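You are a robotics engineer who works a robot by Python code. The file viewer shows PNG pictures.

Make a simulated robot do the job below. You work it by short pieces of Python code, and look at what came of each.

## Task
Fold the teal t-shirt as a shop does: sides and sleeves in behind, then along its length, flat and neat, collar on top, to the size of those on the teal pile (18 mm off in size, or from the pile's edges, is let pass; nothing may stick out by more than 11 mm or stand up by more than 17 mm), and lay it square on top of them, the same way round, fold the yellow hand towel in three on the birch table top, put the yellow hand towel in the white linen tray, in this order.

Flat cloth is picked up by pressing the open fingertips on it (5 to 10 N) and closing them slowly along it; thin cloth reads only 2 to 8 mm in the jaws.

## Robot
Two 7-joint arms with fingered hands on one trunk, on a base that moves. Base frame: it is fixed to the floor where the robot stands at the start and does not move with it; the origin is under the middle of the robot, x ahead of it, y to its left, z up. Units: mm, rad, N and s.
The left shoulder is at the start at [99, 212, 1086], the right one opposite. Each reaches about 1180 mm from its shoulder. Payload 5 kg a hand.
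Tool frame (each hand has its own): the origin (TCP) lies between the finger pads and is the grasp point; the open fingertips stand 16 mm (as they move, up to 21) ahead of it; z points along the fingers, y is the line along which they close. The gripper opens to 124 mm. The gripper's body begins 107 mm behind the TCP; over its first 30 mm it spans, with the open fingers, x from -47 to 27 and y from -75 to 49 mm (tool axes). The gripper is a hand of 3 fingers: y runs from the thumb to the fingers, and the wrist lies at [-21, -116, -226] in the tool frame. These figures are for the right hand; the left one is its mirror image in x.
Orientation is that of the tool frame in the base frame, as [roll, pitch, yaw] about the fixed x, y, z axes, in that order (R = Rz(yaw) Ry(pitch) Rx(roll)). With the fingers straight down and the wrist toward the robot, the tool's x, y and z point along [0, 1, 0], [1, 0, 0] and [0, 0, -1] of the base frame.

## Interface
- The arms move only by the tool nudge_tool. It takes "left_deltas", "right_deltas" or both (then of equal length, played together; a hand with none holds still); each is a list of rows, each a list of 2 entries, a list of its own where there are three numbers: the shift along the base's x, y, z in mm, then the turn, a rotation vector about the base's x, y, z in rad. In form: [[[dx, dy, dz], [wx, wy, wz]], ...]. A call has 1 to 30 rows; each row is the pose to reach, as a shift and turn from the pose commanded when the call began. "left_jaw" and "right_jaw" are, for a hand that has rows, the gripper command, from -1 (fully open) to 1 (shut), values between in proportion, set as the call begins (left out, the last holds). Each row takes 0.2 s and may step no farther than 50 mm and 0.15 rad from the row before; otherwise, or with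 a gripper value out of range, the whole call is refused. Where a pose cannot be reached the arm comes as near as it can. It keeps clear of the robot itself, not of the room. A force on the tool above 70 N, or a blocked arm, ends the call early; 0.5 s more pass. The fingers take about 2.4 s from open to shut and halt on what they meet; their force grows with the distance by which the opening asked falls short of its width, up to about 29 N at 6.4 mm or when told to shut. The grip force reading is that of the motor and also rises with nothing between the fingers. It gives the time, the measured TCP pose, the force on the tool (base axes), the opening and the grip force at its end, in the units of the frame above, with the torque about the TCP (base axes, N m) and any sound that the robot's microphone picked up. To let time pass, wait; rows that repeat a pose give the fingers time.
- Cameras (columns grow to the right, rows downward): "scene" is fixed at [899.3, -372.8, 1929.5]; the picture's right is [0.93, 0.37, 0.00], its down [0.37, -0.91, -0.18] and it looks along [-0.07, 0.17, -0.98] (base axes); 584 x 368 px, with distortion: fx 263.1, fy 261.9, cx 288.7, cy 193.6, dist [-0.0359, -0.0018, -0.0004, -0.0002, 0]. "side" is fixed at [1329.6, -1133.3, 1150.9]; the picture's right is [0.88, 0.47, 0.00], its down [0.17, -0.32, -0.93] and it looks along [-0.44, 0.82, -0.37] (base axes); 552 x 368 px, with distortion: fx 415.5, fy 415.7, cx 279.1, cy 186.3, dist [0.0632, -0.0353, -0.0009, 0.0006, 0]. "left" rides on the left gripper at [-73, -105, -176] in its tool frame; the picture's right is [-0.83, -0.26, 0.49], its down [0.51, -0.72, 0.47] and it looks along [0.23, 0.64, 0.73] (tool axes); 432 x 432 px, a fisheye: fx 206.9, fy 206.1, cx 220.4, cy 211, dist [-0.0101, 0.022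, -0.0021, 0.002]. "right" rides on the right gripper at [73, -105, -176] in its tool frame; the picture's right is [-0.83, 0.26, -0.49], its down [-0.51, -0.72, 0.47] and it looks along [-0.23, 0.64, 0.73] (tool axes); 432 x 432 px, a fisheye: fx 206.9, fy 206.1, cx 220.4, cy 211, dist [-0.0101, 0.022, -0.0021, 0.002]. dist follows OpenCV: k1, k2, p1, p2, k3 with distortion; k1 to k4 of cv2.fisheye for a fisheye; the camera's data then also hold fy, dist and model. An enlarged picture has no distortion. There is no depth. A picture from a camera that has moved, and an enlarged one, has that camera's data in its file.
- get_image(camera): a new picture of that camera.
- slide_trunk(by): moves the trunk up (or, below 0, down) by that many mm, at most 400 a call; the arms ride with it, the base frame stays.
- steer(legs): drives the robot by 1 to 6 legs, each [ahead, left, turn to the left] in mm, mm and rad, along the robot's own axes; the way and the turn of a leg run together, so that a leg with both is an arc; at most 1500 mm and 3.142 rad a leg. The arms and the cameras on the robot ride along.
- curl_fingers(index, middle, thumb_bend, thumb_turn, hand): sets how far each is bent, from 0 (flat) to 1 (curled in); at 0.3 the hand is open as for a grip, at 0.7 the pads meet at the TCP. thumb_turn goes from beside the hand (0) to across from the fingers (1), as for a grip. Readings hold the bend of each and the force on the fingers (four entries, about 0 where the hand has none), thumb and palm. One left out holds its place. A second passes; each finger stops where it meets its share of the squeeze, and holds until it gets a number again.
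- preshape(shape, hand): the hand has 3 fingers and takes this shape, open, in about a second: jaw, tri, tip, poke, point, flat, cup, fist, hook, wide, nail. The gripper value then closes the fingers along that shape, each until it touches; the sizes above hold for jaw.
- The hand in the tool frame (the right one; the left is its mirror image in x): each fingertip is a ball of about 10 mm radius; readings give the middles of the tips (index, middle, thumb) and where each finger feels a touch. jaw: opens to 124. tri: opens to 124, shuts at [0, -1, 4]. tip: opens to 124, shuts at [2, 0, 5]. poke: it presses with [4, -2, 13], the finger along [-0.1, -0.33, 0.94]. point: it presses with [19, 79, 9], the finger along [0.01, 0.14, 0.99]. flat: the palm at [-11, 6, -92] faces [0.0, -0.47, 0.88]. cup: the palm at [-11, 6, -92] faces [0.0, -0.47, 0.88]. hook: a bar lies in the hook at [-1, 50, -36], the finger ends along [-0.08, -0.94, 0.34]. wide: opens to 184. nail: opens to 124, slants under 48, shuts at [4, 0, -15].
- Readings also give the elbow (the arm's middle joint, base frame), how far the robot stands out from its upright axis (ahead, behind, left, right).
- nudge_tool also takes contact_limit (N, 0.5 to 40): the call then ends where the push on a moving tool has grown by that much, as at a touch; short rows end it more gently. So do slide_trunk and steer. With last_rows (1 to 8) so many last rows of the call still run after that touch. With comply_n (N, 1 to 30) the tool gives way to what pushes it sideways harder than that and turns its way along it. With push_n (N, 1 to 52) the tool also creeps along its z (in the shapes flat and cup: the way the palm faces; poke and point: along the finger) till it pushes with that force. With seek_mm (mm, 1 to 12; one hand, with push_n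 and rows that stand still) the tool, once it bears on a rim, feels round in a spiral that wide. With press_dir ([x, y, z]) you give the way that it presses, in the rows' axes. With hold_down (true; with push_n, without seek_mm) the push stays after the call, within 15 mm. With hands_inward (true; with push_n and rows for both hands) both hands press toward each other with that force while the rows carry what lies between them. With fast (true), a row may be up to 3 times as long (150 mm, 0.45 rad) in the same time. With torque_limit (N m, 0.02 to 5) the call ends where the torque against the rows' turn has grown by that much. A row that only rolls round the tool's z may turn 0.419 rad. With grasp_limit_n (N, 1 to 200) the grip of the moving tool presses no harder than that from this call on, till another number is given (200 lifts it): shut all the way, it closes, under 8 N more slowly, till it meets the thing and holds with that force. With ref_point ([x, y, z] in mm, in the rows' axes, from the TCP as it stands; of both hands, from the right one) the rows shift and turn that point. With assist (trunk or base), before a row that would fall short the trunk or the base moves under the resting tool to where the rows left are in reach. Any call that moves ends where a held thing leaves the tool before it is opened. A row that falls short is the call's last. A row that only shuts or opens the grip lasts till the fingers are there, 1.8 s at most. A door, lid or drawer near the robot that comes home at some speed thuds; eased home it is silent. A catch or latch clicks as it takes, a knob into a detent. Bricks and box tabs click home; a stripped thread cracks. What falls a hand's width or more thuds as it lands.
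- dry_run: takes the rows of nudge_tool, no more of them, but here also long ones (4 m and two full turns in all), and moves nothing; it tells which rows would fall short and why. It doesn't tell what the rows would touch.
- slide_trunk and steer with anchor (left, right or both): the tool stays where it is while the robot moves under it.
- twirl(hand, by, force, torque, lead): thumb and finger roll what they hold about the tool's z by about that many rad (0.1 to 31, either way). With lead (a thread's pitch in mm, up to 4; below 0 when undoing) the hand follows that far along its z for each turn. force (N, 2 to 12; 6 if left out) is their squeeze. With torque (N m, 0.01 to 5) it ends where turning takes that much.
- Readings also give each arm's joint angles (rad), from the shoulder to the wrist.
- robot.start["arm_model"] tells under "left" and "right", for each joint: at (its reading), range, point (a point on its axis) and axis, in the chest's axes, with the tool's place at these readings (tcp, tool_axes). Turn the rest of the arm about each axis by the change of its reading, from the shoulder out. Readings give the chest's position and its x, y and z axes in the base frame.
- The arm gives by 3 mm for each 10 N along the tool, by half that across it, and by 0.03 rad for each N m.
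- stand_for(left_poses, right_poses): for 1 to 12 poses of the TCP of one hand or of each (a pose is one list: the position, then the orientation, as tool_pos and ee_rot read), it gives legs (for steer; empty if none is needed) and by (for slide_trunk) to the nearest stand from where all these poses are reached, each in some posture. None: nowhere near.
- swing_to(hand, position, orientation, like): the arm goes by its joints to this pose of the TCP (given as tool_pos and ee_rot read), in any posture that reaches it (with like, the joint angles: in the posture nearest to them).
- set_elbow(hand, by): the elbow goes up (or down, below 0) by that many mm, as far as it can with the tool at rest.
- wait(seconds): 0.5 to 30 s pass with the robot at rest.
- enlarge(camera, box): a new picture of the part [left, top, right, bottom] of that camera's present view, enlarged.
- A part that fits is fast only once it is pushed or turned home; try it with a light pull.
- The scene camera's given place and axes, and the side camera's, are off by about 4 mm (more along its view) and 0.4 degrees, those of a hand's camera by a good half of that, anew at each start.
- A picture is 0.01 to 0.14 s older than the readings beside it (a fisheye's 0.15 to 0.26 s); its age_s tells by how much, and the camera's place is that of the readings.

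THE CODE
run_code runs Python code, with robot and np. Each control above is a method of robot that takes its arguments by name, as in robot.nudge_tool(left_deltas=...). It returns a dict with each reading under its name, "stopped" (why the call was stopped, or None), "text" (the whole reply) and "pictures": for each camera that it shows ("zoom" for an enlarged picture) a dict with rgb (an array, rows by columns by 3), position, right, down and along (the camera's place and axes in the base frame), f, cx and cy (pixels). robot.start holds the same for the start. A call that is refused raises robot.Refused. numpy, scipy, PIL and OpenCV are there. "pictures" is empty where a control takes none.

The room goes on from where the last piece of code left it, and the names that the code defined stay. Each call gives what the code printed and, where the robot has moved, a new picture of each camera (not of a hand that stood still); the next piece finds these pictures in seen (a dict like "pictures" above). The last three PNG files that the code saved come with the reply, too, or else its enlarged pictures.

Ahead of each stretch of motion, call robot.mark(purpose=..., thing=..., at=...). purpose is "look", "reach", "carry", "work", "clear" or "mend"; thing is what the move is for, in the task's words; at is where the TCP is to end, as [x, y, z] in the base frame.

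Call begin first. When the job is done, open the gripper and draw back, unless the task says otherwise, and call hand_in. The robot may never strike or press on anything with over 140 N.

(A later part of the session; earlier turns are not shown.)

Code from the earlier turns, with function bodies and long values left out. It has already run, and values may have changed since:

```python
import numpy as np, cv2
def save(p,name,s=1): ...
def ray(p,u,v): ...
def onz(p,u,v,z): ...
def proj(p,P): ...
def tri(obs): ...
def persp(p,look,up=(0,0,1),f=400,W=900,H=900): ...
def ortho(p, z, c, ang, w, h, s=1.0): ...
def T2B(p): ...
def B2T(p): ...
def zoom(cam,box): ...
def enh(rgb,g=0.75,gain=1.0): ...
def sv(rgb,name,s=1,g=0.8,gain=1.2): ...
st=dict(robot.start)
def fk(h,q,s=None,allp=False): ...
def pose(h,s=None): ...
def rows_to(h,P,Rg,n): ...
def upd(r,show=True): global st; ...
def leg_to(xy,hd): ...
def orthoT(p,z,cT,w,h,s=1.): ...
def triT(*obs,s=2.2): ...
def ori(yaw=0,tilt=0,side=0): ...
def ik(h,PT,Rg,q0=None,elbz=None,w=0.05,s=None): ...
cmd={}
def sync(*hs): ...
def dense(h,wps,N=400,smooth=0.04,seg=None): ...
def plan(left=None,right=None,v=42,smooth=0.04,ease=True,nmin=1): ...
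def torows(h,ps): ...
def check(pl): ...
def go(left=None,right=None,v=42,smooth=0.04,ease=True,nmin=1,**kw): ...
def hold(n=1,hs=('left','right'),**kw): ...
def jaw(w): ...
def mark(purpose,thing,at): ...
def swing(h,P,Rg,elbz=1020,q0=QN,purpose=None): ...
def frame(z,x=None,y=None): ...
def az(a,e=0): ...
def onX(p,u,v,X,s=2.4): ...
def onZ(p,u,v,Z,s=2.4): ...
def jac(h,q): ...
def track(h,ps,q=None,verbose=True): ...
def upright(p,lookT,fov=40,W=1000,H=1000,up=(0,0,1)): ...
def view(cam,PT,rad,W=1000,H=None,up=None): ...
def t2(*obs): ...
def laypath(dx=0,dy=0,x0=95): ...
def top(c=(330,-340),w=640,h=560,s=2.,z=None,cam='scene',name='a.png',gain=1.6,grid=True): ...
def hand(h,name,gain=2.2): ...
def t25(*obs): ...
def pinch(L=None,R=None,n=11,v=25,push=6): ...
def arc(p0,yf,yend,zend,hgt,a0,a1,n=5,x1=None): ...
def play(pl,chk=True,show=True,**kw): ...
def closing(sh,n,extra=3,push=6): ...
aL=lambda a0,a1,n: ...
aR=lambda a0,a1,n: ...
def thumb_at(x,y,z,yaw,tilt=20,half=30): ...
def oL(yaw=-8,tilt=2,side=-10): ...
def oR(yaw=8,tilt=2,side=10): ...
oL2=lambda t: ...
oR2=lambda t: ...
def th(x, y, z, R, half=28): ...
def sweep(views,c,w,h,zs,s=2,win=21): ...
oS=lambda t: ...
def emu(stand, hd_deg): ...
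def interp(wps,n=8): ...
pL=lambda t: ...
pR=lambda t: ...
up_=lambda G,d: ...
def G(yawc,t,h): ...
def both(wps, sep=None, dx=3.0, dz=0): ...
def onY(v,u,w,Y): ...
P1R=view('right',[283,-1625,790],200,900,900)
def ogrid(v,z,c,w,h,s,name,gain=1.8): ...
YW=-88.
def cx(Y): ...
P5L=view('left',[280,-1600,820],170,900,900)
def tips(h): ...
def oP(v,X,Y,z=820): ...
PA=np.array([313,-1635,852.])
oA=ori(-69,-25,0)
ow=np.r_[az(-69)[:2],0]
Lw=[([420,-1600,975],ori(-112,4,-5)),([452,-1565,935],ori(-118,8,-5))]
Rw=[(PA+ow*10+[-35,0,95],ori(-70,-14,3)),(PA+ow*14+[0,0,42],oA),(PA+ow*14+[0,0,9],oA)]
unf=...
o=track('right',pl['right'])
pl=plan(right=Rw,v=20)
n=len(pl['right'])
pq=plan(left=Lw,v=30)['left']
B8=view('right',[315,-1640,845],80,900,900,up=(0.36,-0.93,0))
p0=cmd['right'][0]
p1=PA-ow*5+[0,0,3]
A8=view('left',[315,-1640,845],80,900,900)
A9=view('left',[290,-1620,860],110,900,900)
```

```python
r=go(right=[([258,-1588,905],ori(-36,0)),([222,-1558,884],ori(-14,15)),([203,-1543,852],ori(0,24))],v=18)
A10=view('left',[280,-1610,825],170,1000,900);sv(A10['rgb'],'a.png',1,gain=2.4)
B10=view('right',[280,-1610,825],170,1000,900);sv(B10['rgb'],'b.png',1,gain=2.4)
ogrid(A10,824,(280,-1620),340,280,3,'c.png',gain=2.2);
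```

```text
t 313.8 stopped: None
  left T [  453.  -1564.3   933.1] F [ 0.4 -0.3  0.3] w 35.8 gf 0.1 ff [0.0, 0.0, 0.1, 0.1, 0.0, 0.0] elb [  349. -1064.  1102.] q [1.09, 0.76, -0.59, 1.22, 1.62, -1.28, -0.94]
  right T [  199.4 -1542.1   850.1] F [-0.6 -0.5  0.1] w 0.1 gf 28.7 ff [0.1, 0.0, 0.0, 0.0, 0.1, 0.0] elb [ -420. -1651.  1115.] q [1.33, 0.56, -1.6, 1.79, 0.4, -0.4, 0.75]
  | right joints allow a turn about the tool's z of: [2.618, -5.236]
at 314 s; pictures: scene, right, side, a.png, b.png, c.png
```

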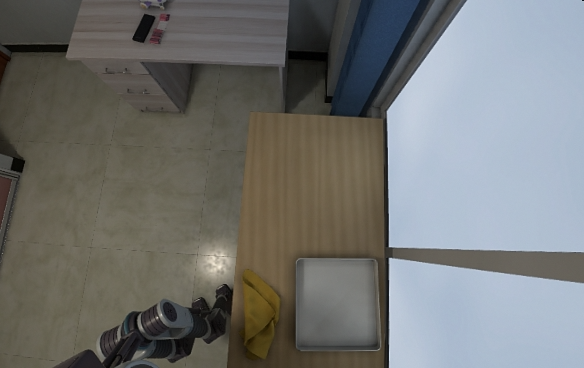

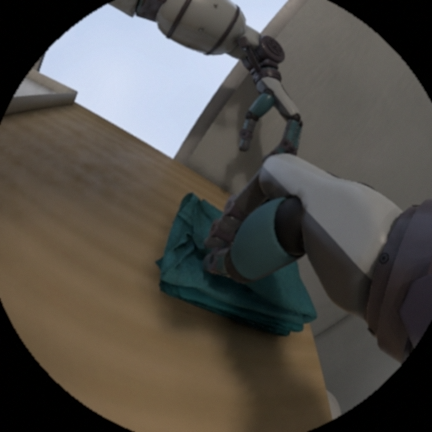

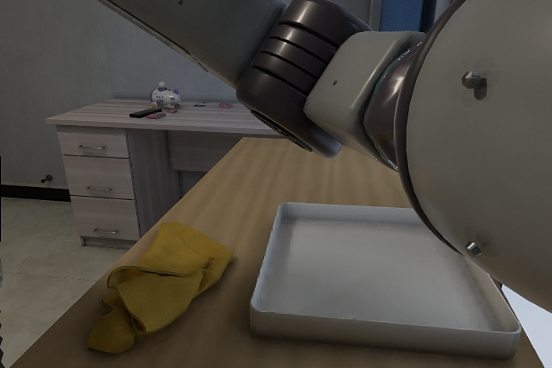

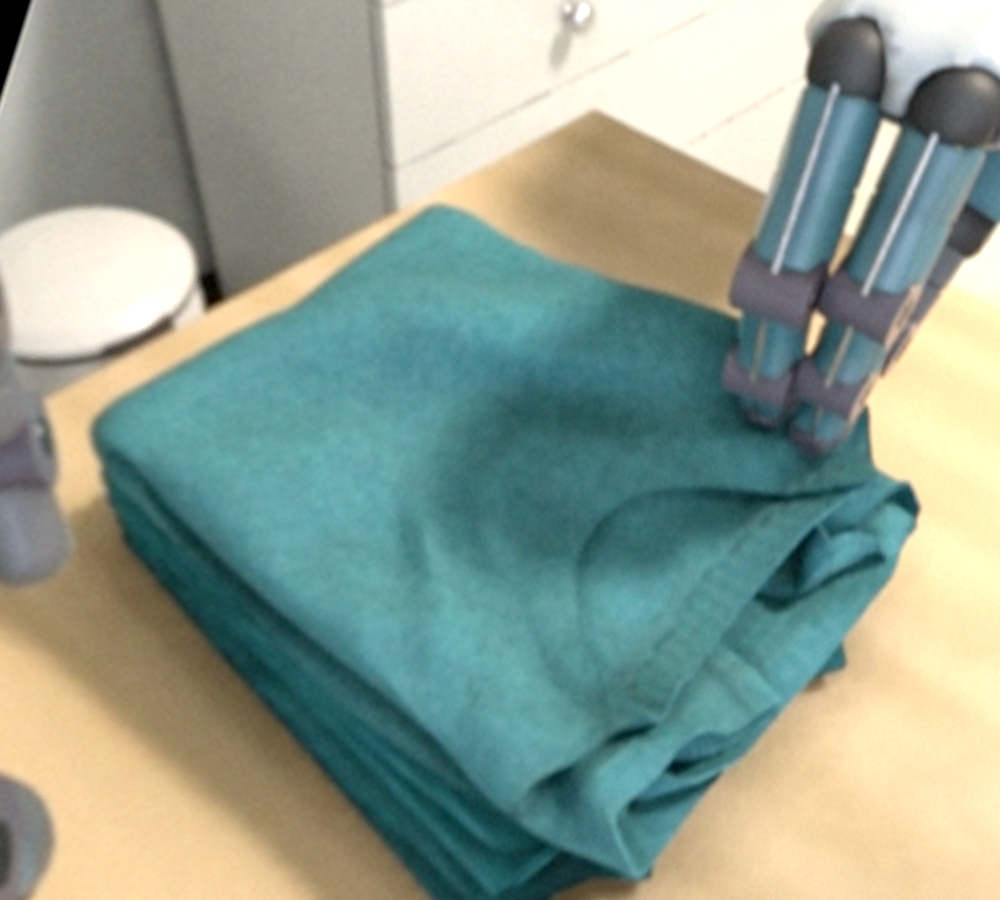

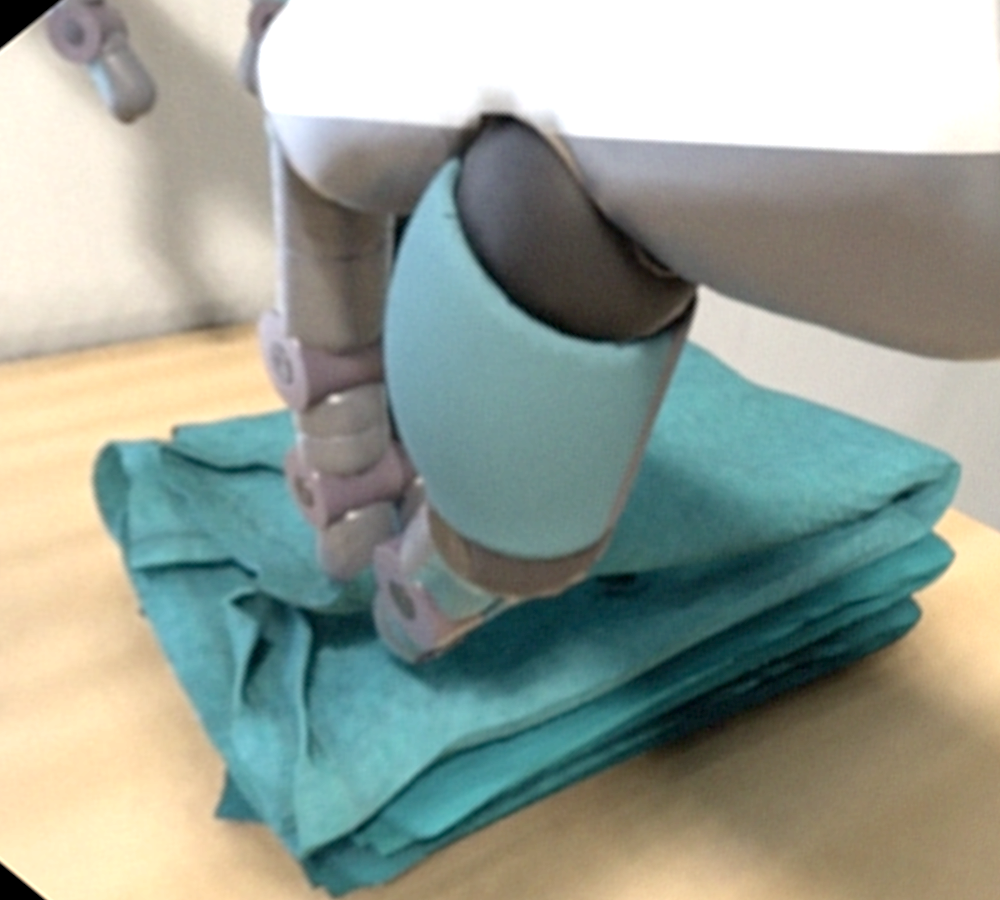

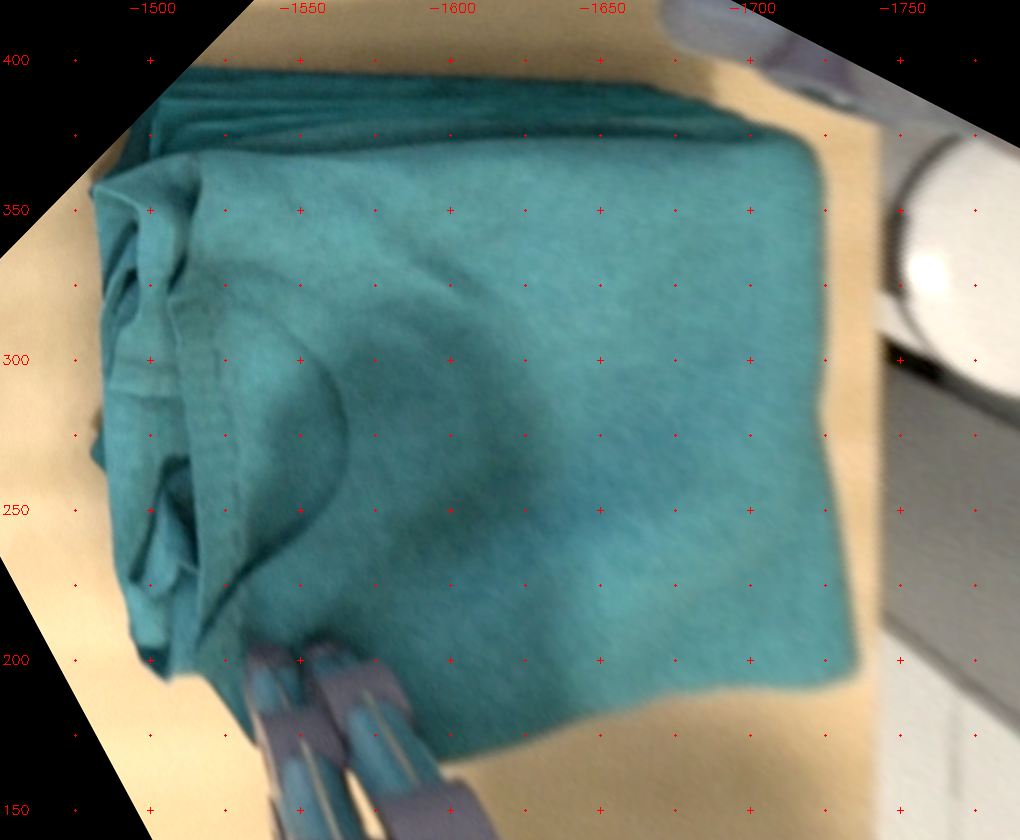

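```python
A11=view('left',[310,-1510,820],85,1000,900);sv(A11['rgb'],'a.png',1,gain=2.6)
B11=view('right',[310,-1510,820],85,1000,900);sv(B11['rgb'],'b.png',1,gain=2.8)
```

```text
at 314 s; pictures: a.png, b.png
```

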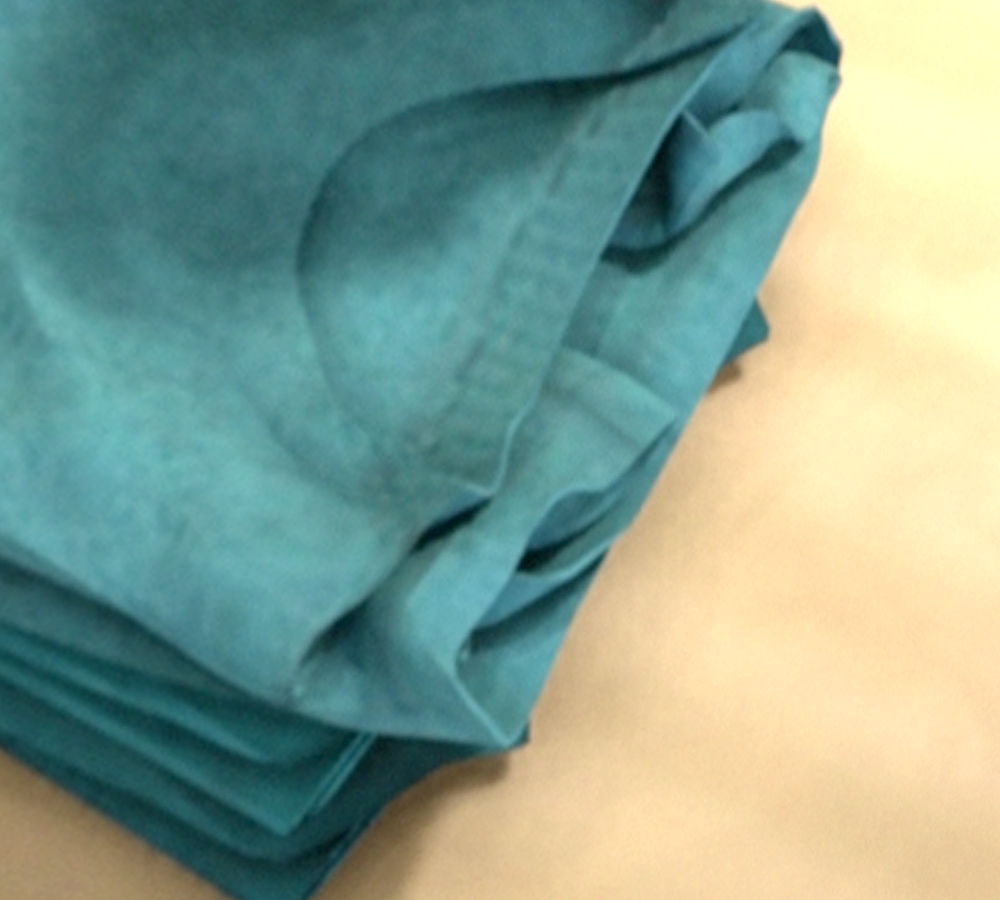

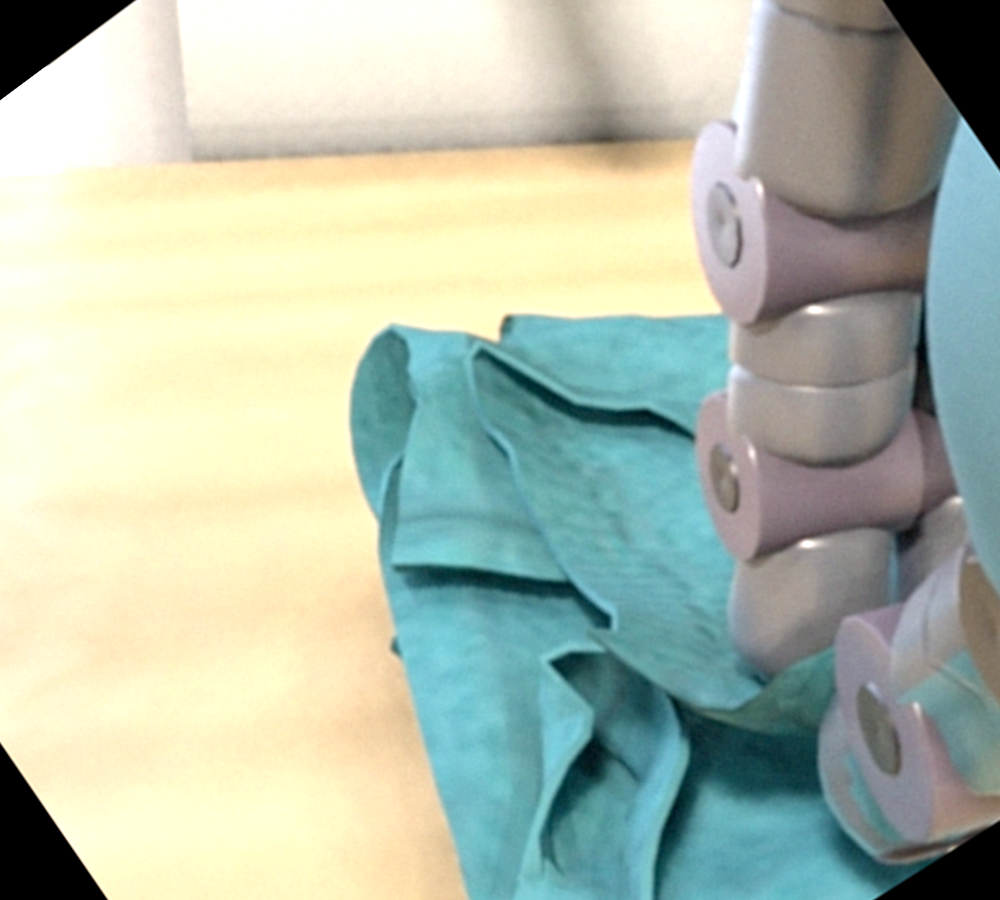

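```python
for k,a,b in(('l neck tip',(493,492),(472,345)),('band kink',(515,425),(505,445)),('l shoulder',(297,680),(505,320)),('flap corner',(675,410),(395,566)),('tube top',(452,668),(395,328)),('r neck tip',(755,20),(600,632)),('curl top',(775,115),(550,660)),('hem bump',(560,495),(400,460))):
    print(k,t2((A11,*a),(B11,*b)))
print('pile far bot tip',t2((A11,527,738),(P5L,292,770),(P1R,253,670)))
```

```text
l neck tip (array([  324.2, -1505.2,   832.7]), [2.0, 2.0])
band kink (array([  305.9, -1509.8,   823. ]), [0.5, 0.5])
l shoulder (array([  363. , -1517.8,   819.7]), [0.8, 0.8])
flap corner (array([  284.5, -1489.3,   814.2]), [0.3, 0.3])
tube top (array([  351.3, -1495.7,   824.9]), [0.4, 0.4])
r neck tip (array([  219.3, -1508.7,   842.9]), [0.7, 0.7])
curl top (array([  228.4, -1501.5,   832.3]), [3.4, 3.4])
hem bump (array([  312.3, -1495.1,   818.7]), [2.1, 2.1])
pile far bot tip (array([  333.2, -1491.1,   767.8]), [0.4, 1.5, 1.2])
at 314 s; pictures: none, as the robot has not moved
```

```python
oN=ori(-97,2,0)
GN=th(324,-1494,815,oN,half=24)
print(GN[0])
mark('mend','teal t-shirt',GN[0])
r=go(left=[(np.array(GN[0])+[45,-8,75],ori(-104,3,-2)),up_(GN,35),GN],v=22,left_jaw=jaw(28))
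print(tips('left'))
A12=view('left',[310,-1510,825],85,1000,900);sv(A12['rgb'],'a.png',1,gain=2.6)
B12=view('right',[310,-1510,825],85,1000,900);sv(B12['rgb'],'b.png',1,gain=2.8)
```

```text
[np.float64(321.0939302215385), np.float64(-1517.6680390196575), np.float64(836.429798364859)]
t 316.5 stopped: None
  left T [  319.9 -1518.4   837.7] F [1.  0.3 0.3] w 27.9 gf 0.0 ff [0.0, 0.1, 0.1, 0.0, 0.1, 0.0] elb [ 329. -955. 1059.] q [0.78, 0.88, -0.68, 1.76, 1.06, -0.93, -0.14]
  right T [  199.6 -1542.    849.9] F [ 0.1 -0.4  0.6] w 0.1 gf 28.7 ff [0.0, 0.1, 0.1, 0.0, 0.0, 0.0] elb [ -417. -1653.  1112.] q [1.33, 0.56, -1.6, 1.79, 0.39, -0.41, 0.75]
  | left joints allow a turn about the tool's z of: [2.967, -1.92]
[[310.0, -1542.0, 834.0], [333.0, -1544.0, 834.0], [323.0, -1493.0, 833.0]]
at 316 s; pictures: scene, left, side, a.png, b.png
```

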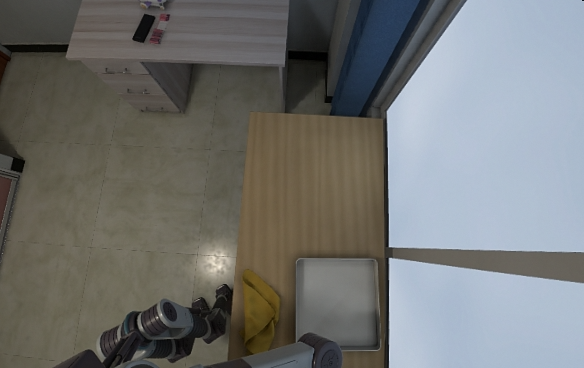

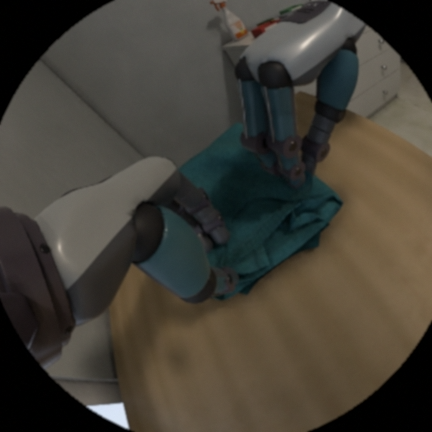

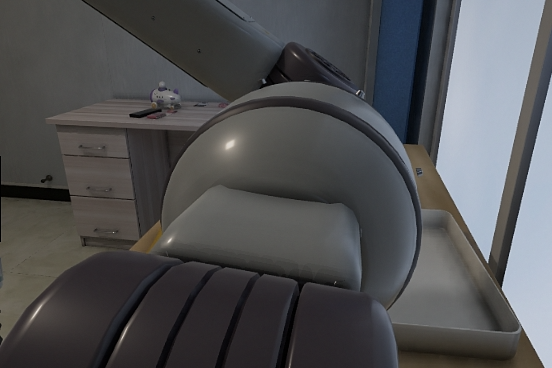

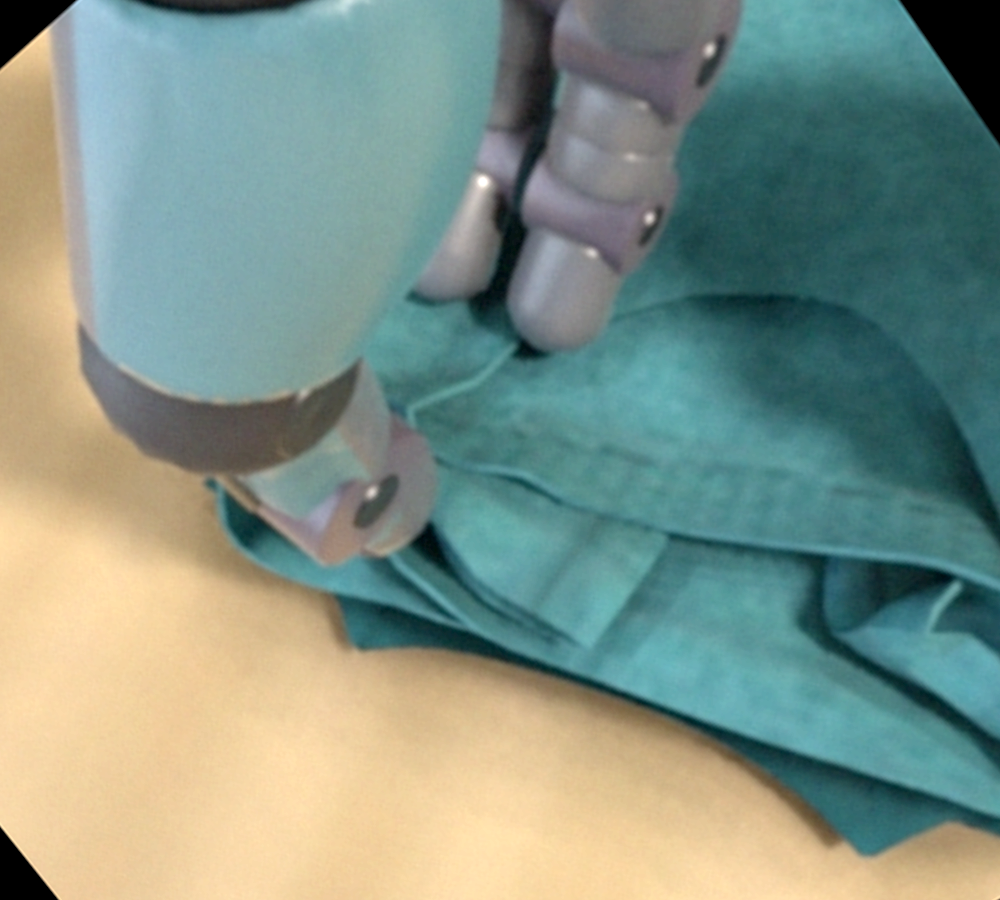

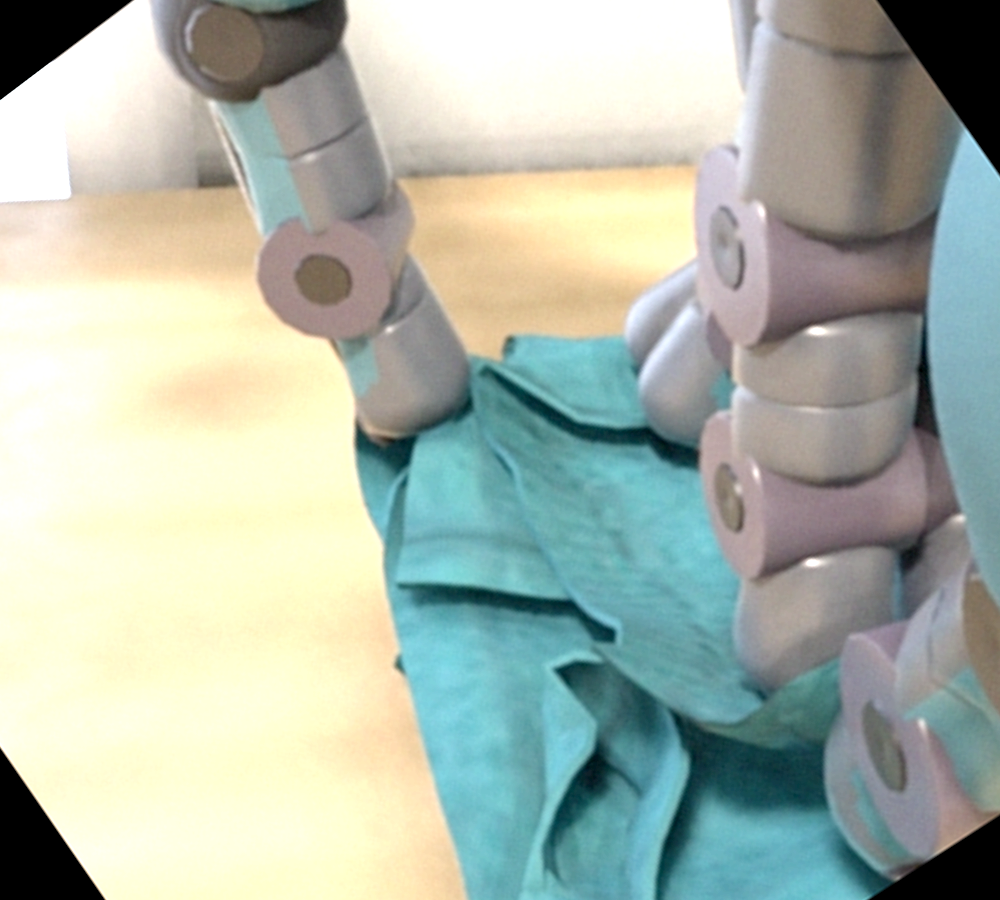

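```python
p0=np.array([321,-1517.7,836.4])
play({'left':[(p0+d,oN) for d in([0,0,-4],[0,1,-8],[0.5,4,-8],[1,7,-8],[1,10,-8],[1.5,12,-8],[1.5,12,-8],[1.5,12,-8],[1.5,12,-8])]},chk=False,left_jaw=1)
print(st['left_fingertips'])
B12=view('right',[310,-1510,825],85,1000,900);sv(B12['rgb'],'c.png',1,gain=2.8)
r=go(left=[(p0+[1.5,14,10],oN)],v=8)
A12=view('left',[310,-1510,825],85,1000,900);sv(A12['rgb'],'a.png',1,gain=2.6)
B12=view('right',[310,-1510,825],85,1000,900);sv(B12['rgb'],'b.png',1,gain=2.8)
```

```text
t 318.8 stopped: None
  left T [  322.  -1506.5   828. ] F [ 0.2 -0.3  0.4] w 0.0 gf 28.6 ff [0.0, 0.0, 0.1, 0.1, 0.0, 0.0] elb [ 327. -944. 1063.] q [0.75, 0.9, -0.68, 1.77, 1.07, -0.91, -0.15]
  right T [  199.7 -1541.9   849.6] F [ 0.3 -0.1 -0.5] w 0.1 gf 29.0 ff [0.0, 0.1, 0.0, 0.0, 0.1, 0.0] elb [ -420. -1650.  1114.] q [1.33, 0.56, -1.6, 1.79, 0.39, -0.41, 0.75]
  | left joints allow a turn about the tool's z of: [2.967, -2.269]
[[-8.9, 2.5, 5.0], [16.8, 1.1, 4.1], [1.0, -9.0, 4.0]]
t 321.1 stopped: None
  left T [  323.8 -1503.9   845.1] F [ 0.3  0.6 -0.8] w 0.0 gf 29.3 ff [0.1, 0.0, 0.0, 0.0, 0.0, 0.1] elb [ 332. -940. 1072.] q [0.76, 0.92, -0.66, 1.8, 1.08, -0.93, -0.14]
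  right T [  199.7 -1542.1   849.6] F [-0.1  0.3 -0.7] w 0.1 gf 29.2 ff [0.1, 0.1, 0.1, 0.0, 0.0, 0.0] elb [ -420. -1650.  1114.] q [1.33, 0.56, -1.6, 1.79, 0.39, -0.41, 0.75]
  | left joints allow a turn about the tool's z of: [3.142, -1.92]
at 322 s; pictures: scene, left, side, c.png, a.png, b.png
```

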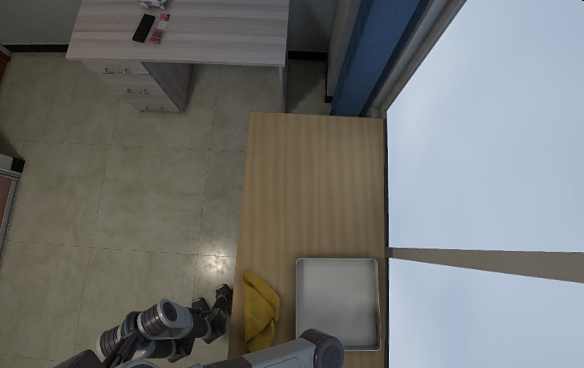

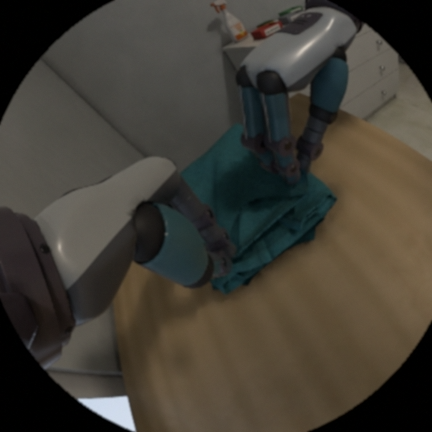

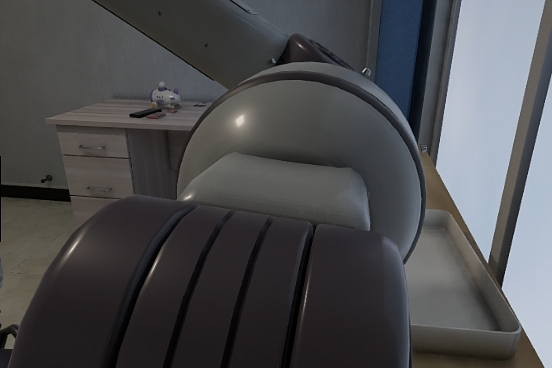

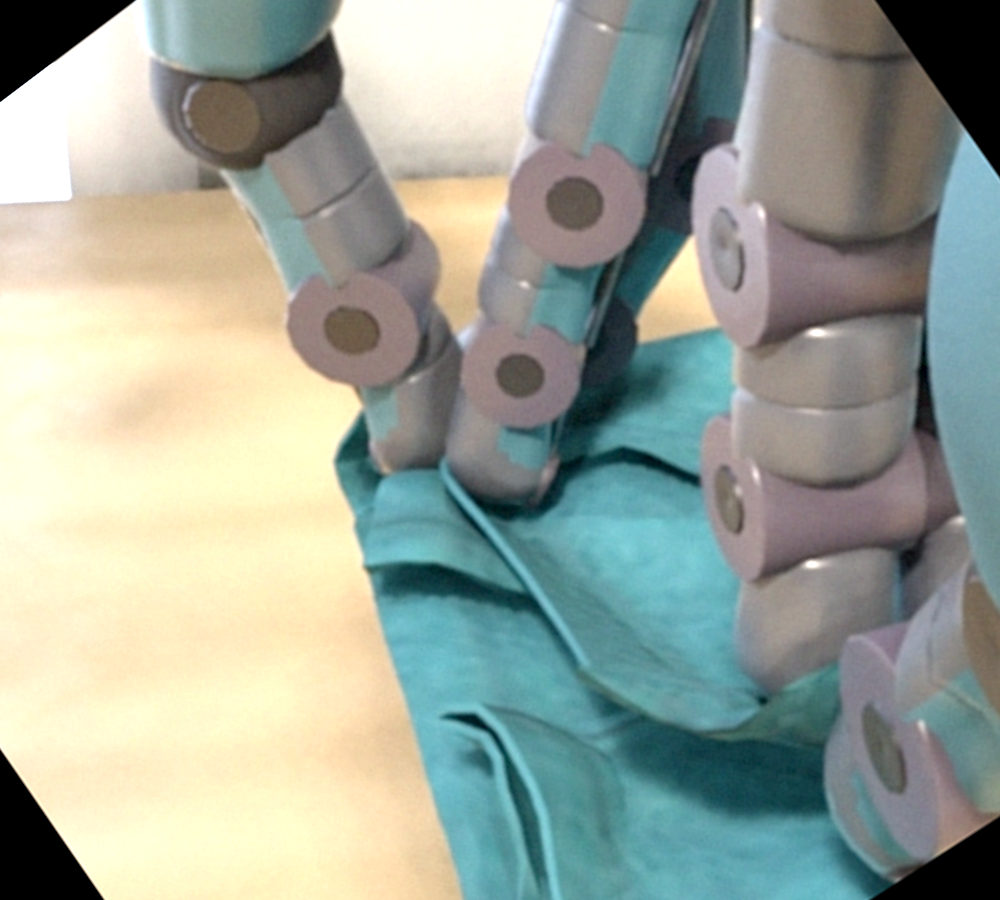

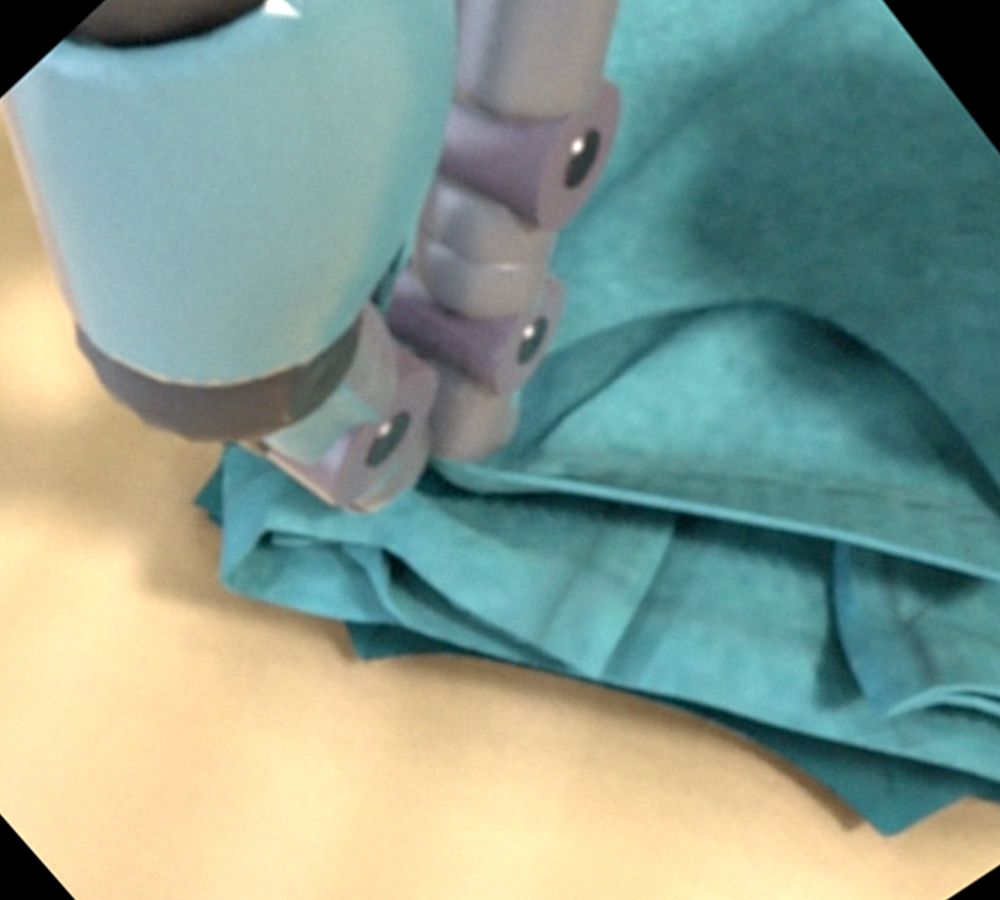

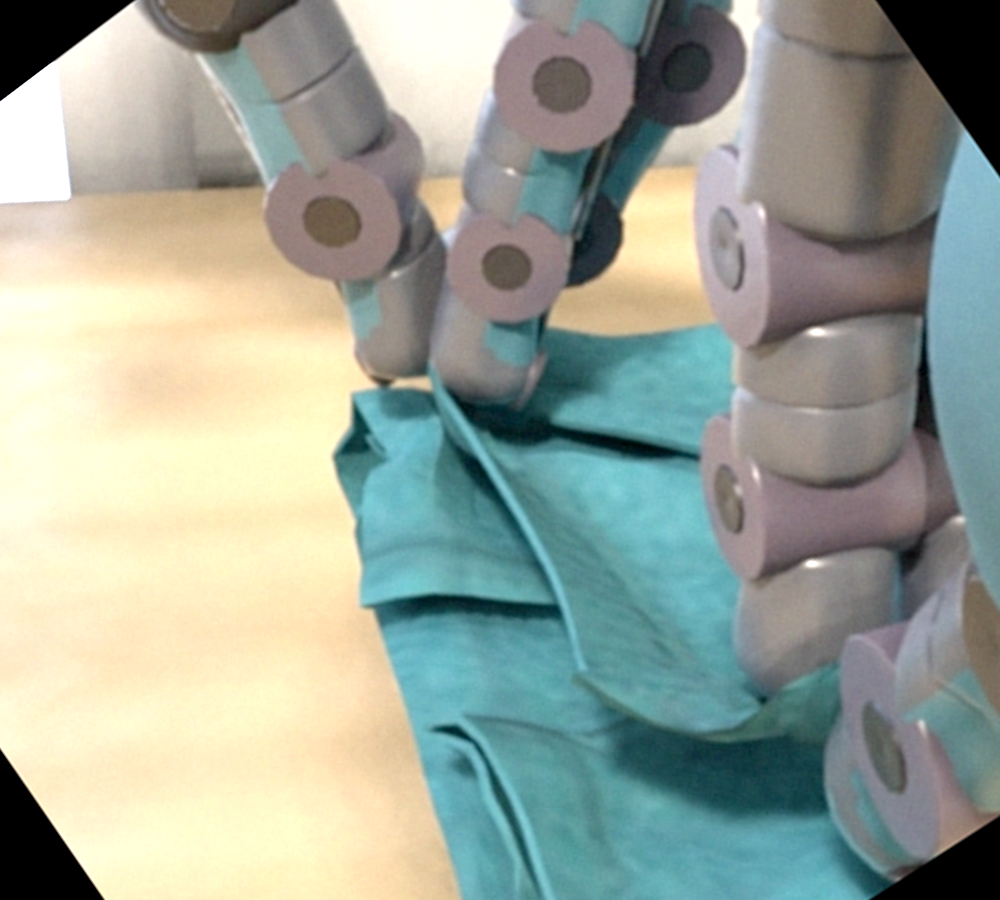

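```python
r=go(left=[([326,-1492,845],ori(-97,10)),([327,-1481,840],ori(-97,18))],right=[([197,-1526,848],ori(0,24)),([194,-1511,843],ori(0,26))],v=7)
A13=view('left',[280,-1590,820],185,1100,900);sv(A13['rgb'],'a.png',1,gain=2.4)
B13=view('right',[280,-1590,820],185,1100,900);sv(B13['rgb'],'b.png',1,gain=2.6)
```

```text
t 325.7 stopped: None
  left T [  325.6 -1480.7   842.2] F [-0.1 -0.2 -0.3] w 0.0 gf 29.5 ff [0.0, 0.0, 0.0, 0.1, 0.0, 0.1] elb [ 320. -869. 1078.] q [0.55, 1.02, -0.57, 1.84, 1.24, -0.55, -0.32]
  right T [  195.4 -1510.9   846.1] F [0.1 0.  0.2] w 0.1 gf 28.6 ff [0.1, 0.0, 0.1, 0.0, 0.1, 0.0] elb [ -430. -1635.  1079.] q [1.24, 0.56, -1.54, 1.84, 0.27, -0.44, 0.79]
  | left joints allow a turn about the tool's z of: [3.142, -2.967] | right joints allow a turn about the tool's z of: [2.618, -5.061]
at 327 s; pictures: scene, right, left, side, a.png, b.png
```

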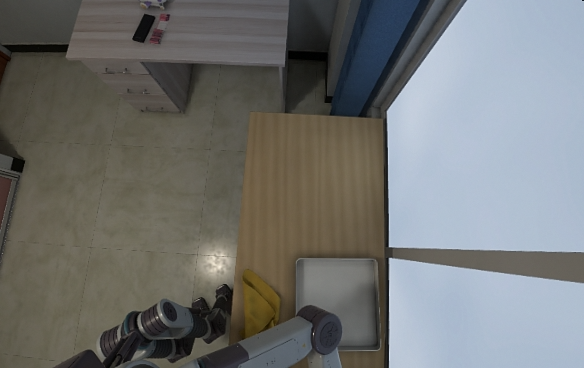

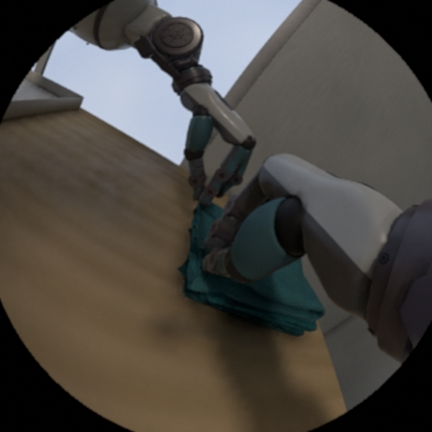

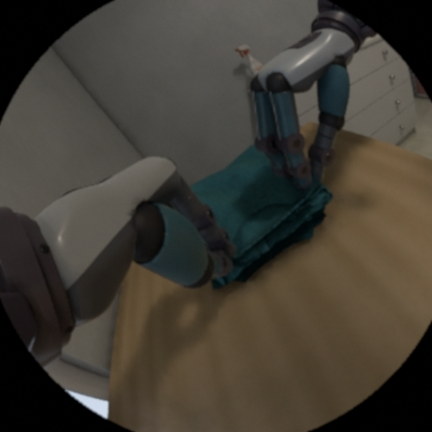

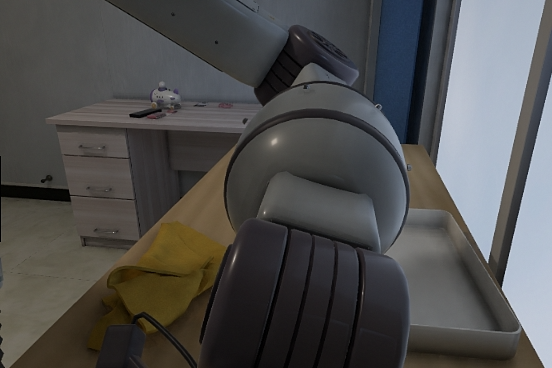

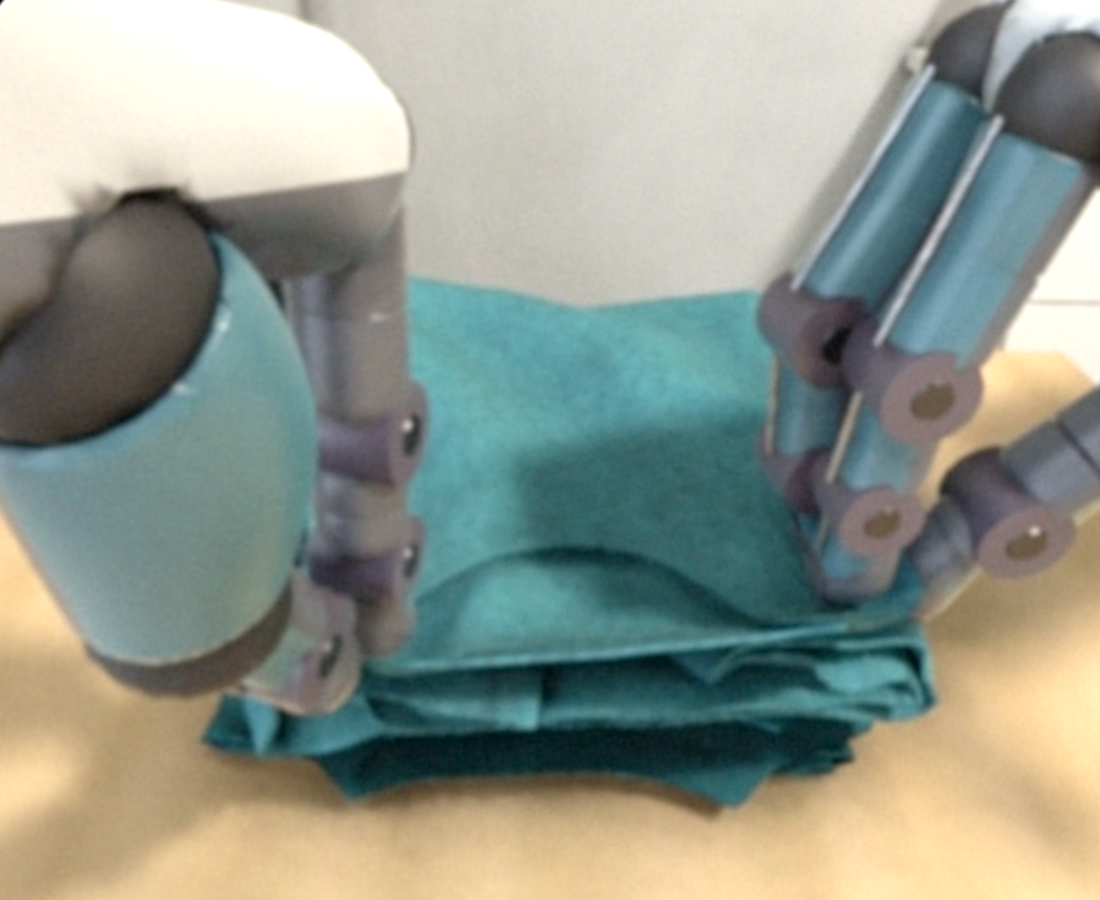

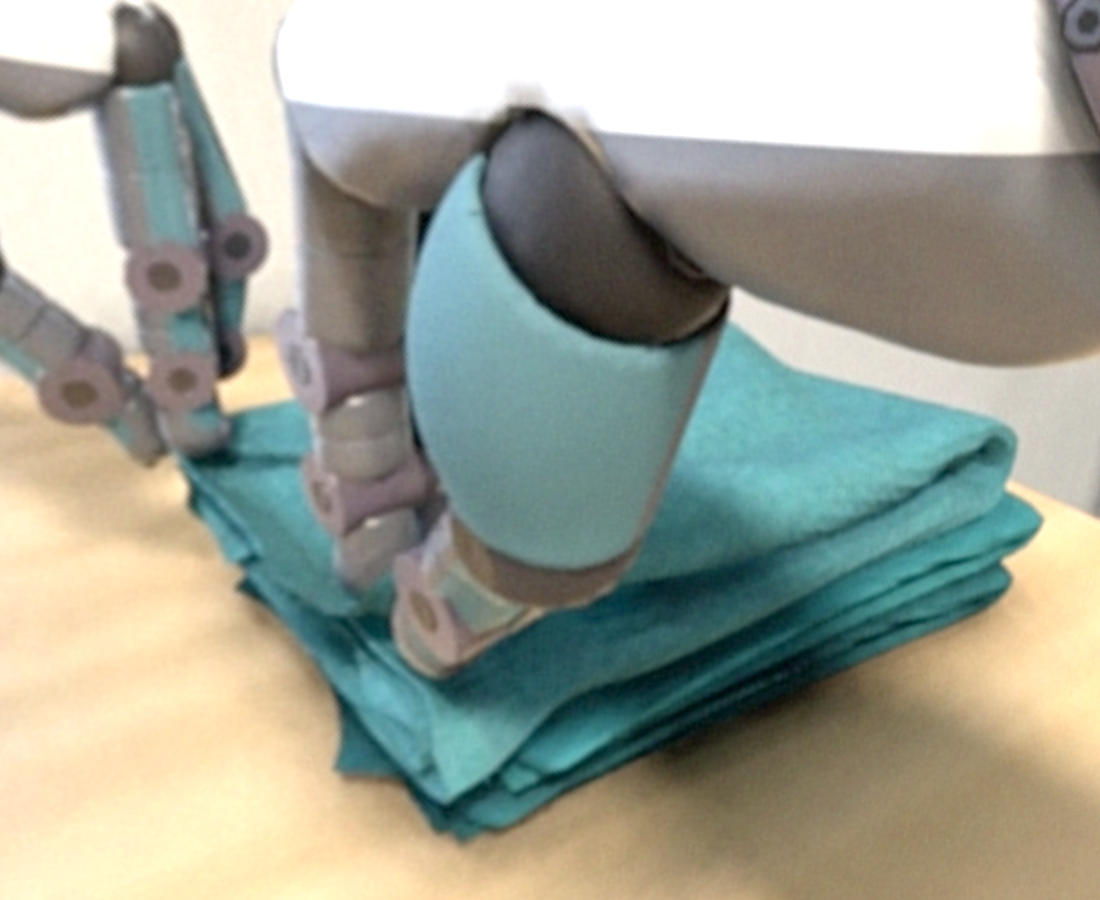

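```python
for k,a,b in(('r neck tip',(850,622),(345,618)),('hem near corner',(933,705),(447,800)),('far flap corner',(538,728),(232,562)),('pile bot near tip',(738,805),(337,768))):
    print(k,t2((A13,*a),(B13,*b)))
A14=view('left',[220,-1495,820],70,1000,800);sv(A14['rgb'],'a.png',1,gain=2.6)
B14=view('right',[230,-1495,820],70,1000,800);sv(B14['rgb'],'b.png',1,gain=2.8)
for X in(185,195): 
    a=onZ(B13,1016,440,700,s=1);b=onZ(B13,1016,440,1000,s=1);print('fold',a+(b-a)*(X-a[0])/(b[0]-a[0]))
    a=onZ(B13,1041,520,700,s=1);b=onZ(B13,1041,520,1000,s=1);print('pile fold',a+(b-a)*(X-a[0])/(b[0]-a[0]))
```

```text
r neck tip (array([  205.9, -1491.9,   831. ]), [0.1, 0.1])
hem near corner (array([  176.6, -1501.3,   796.2]), [0.7, 0.7])
far flap corner (array([  280.1, -1481.3,   807.8]), [2.3, 2.3])
pile bot near tip (array([  226.8, -1490.8,   769.4]), [1.4, 1.4])
fold [  185.  -1699.3   835.2]
pile fold [  185.  -1723.4   800.5]
fold [  195.  -1715.7   827.6]
pile fold [  195.  -1741.3   790.6]
at 331 s; pictures: a.png, b.png
```

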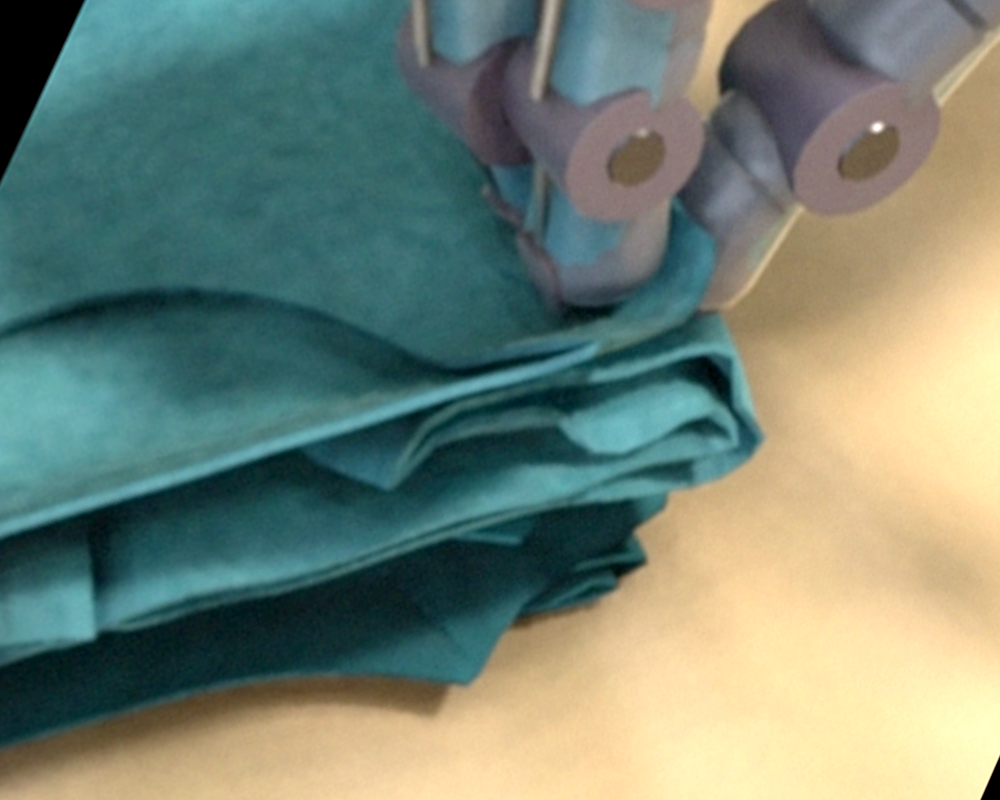

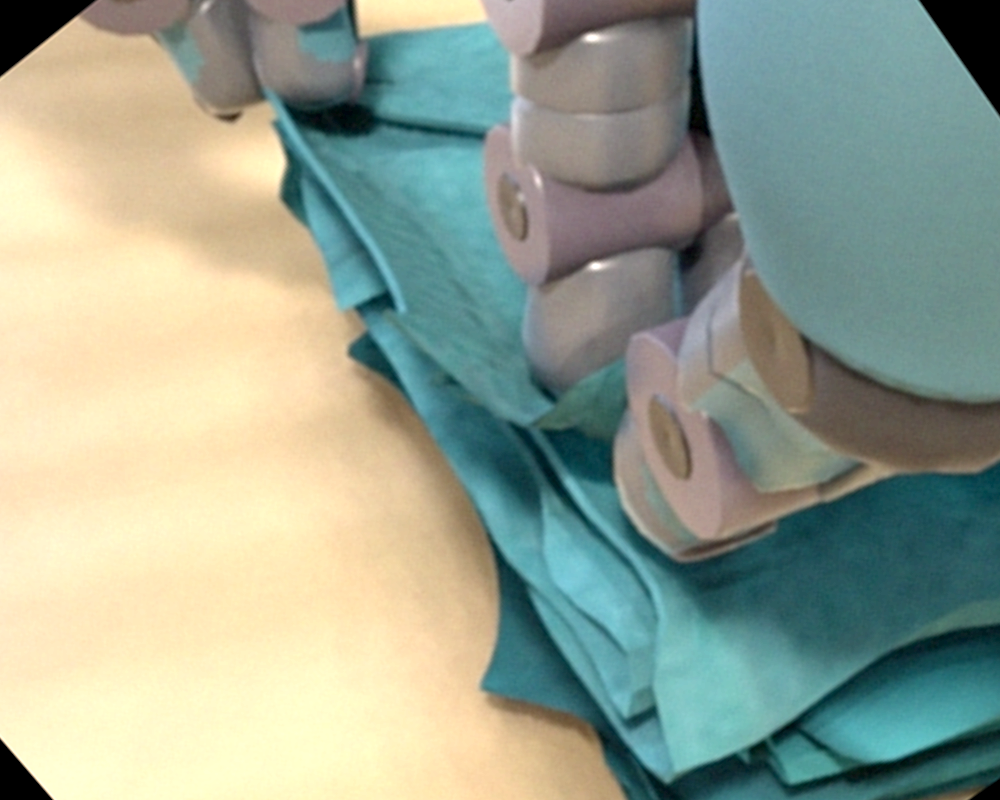

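```python
mark('clear','teal t-shirt',[277,-1650,975])
go(left=[([326,-1478,839],ori(-97,20))],right=[([189,-1510,840],ori(0,28))],v=7,show=False)
hold(4,left_jaw=jaw(28),right_jaw=jaw(28),show=False)
W=both([([277,-1650,975],YW,2)],sep=150)
r=go(left=[([327,-1470,850],ori(-97,20)),([332,-1480,895],ori(-99,15)),([345,-1560,950],ori(-103,6,-3)),W['left'][0]],right=[([180,-1510,850],ori(0,28)),([172,-1520,895],ori(-10,22)),([180,-1580,950],ori(-42,9,3)),W['right'][0]],v=30,left_jaw=jaw(40),right_jaw=jaw(40))
P8L=view('left',[280,-1610,820],185,1000,1000,up=(0,-1,0));P8R=view('right',[280,-1610,820],185,1000,1000,up=(0,-1,0))
ogrid(P8L,820,(280,-1610),340,280,3,'a.png',gain=2.2);ogrid(P8R,820,(280,-1610),340,280,3,'b.png',gain=2.2);
```

```text
t 337.8 stopped: None
  left T [  352.2 -1643.    975.8] F [-0.1  0.2 -0.2] w 38.8 gf 0.0 ff [0.0, 0.1, 0.1, 0.1, 0.0, 0.1] elb [  346. -1118.  1111.] q [1.2, 0.68, -0.75, 1.42, 1.3, -1.25, -0.36]
  right T [  202.4 -1654.4   976.4] F [ 0.2 -0.2  1.2] w 39.7 gf 0.0 ff [0.0, 0.1, 0.0, 0.0, 0.1, 0.1] elb [ -298. -1634.  1110.] q [1.34, 0.31, -1.19, 1.71, 0.48, -1.65, 1.38]
  | left joints allow a turn about the tool's z of: [2.443, -1.396] | right joints allow a turn about the tool's z of: [1.745, -4.014]
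at 338 s; pictures: scene, right, left, side, a.png, b.png
```

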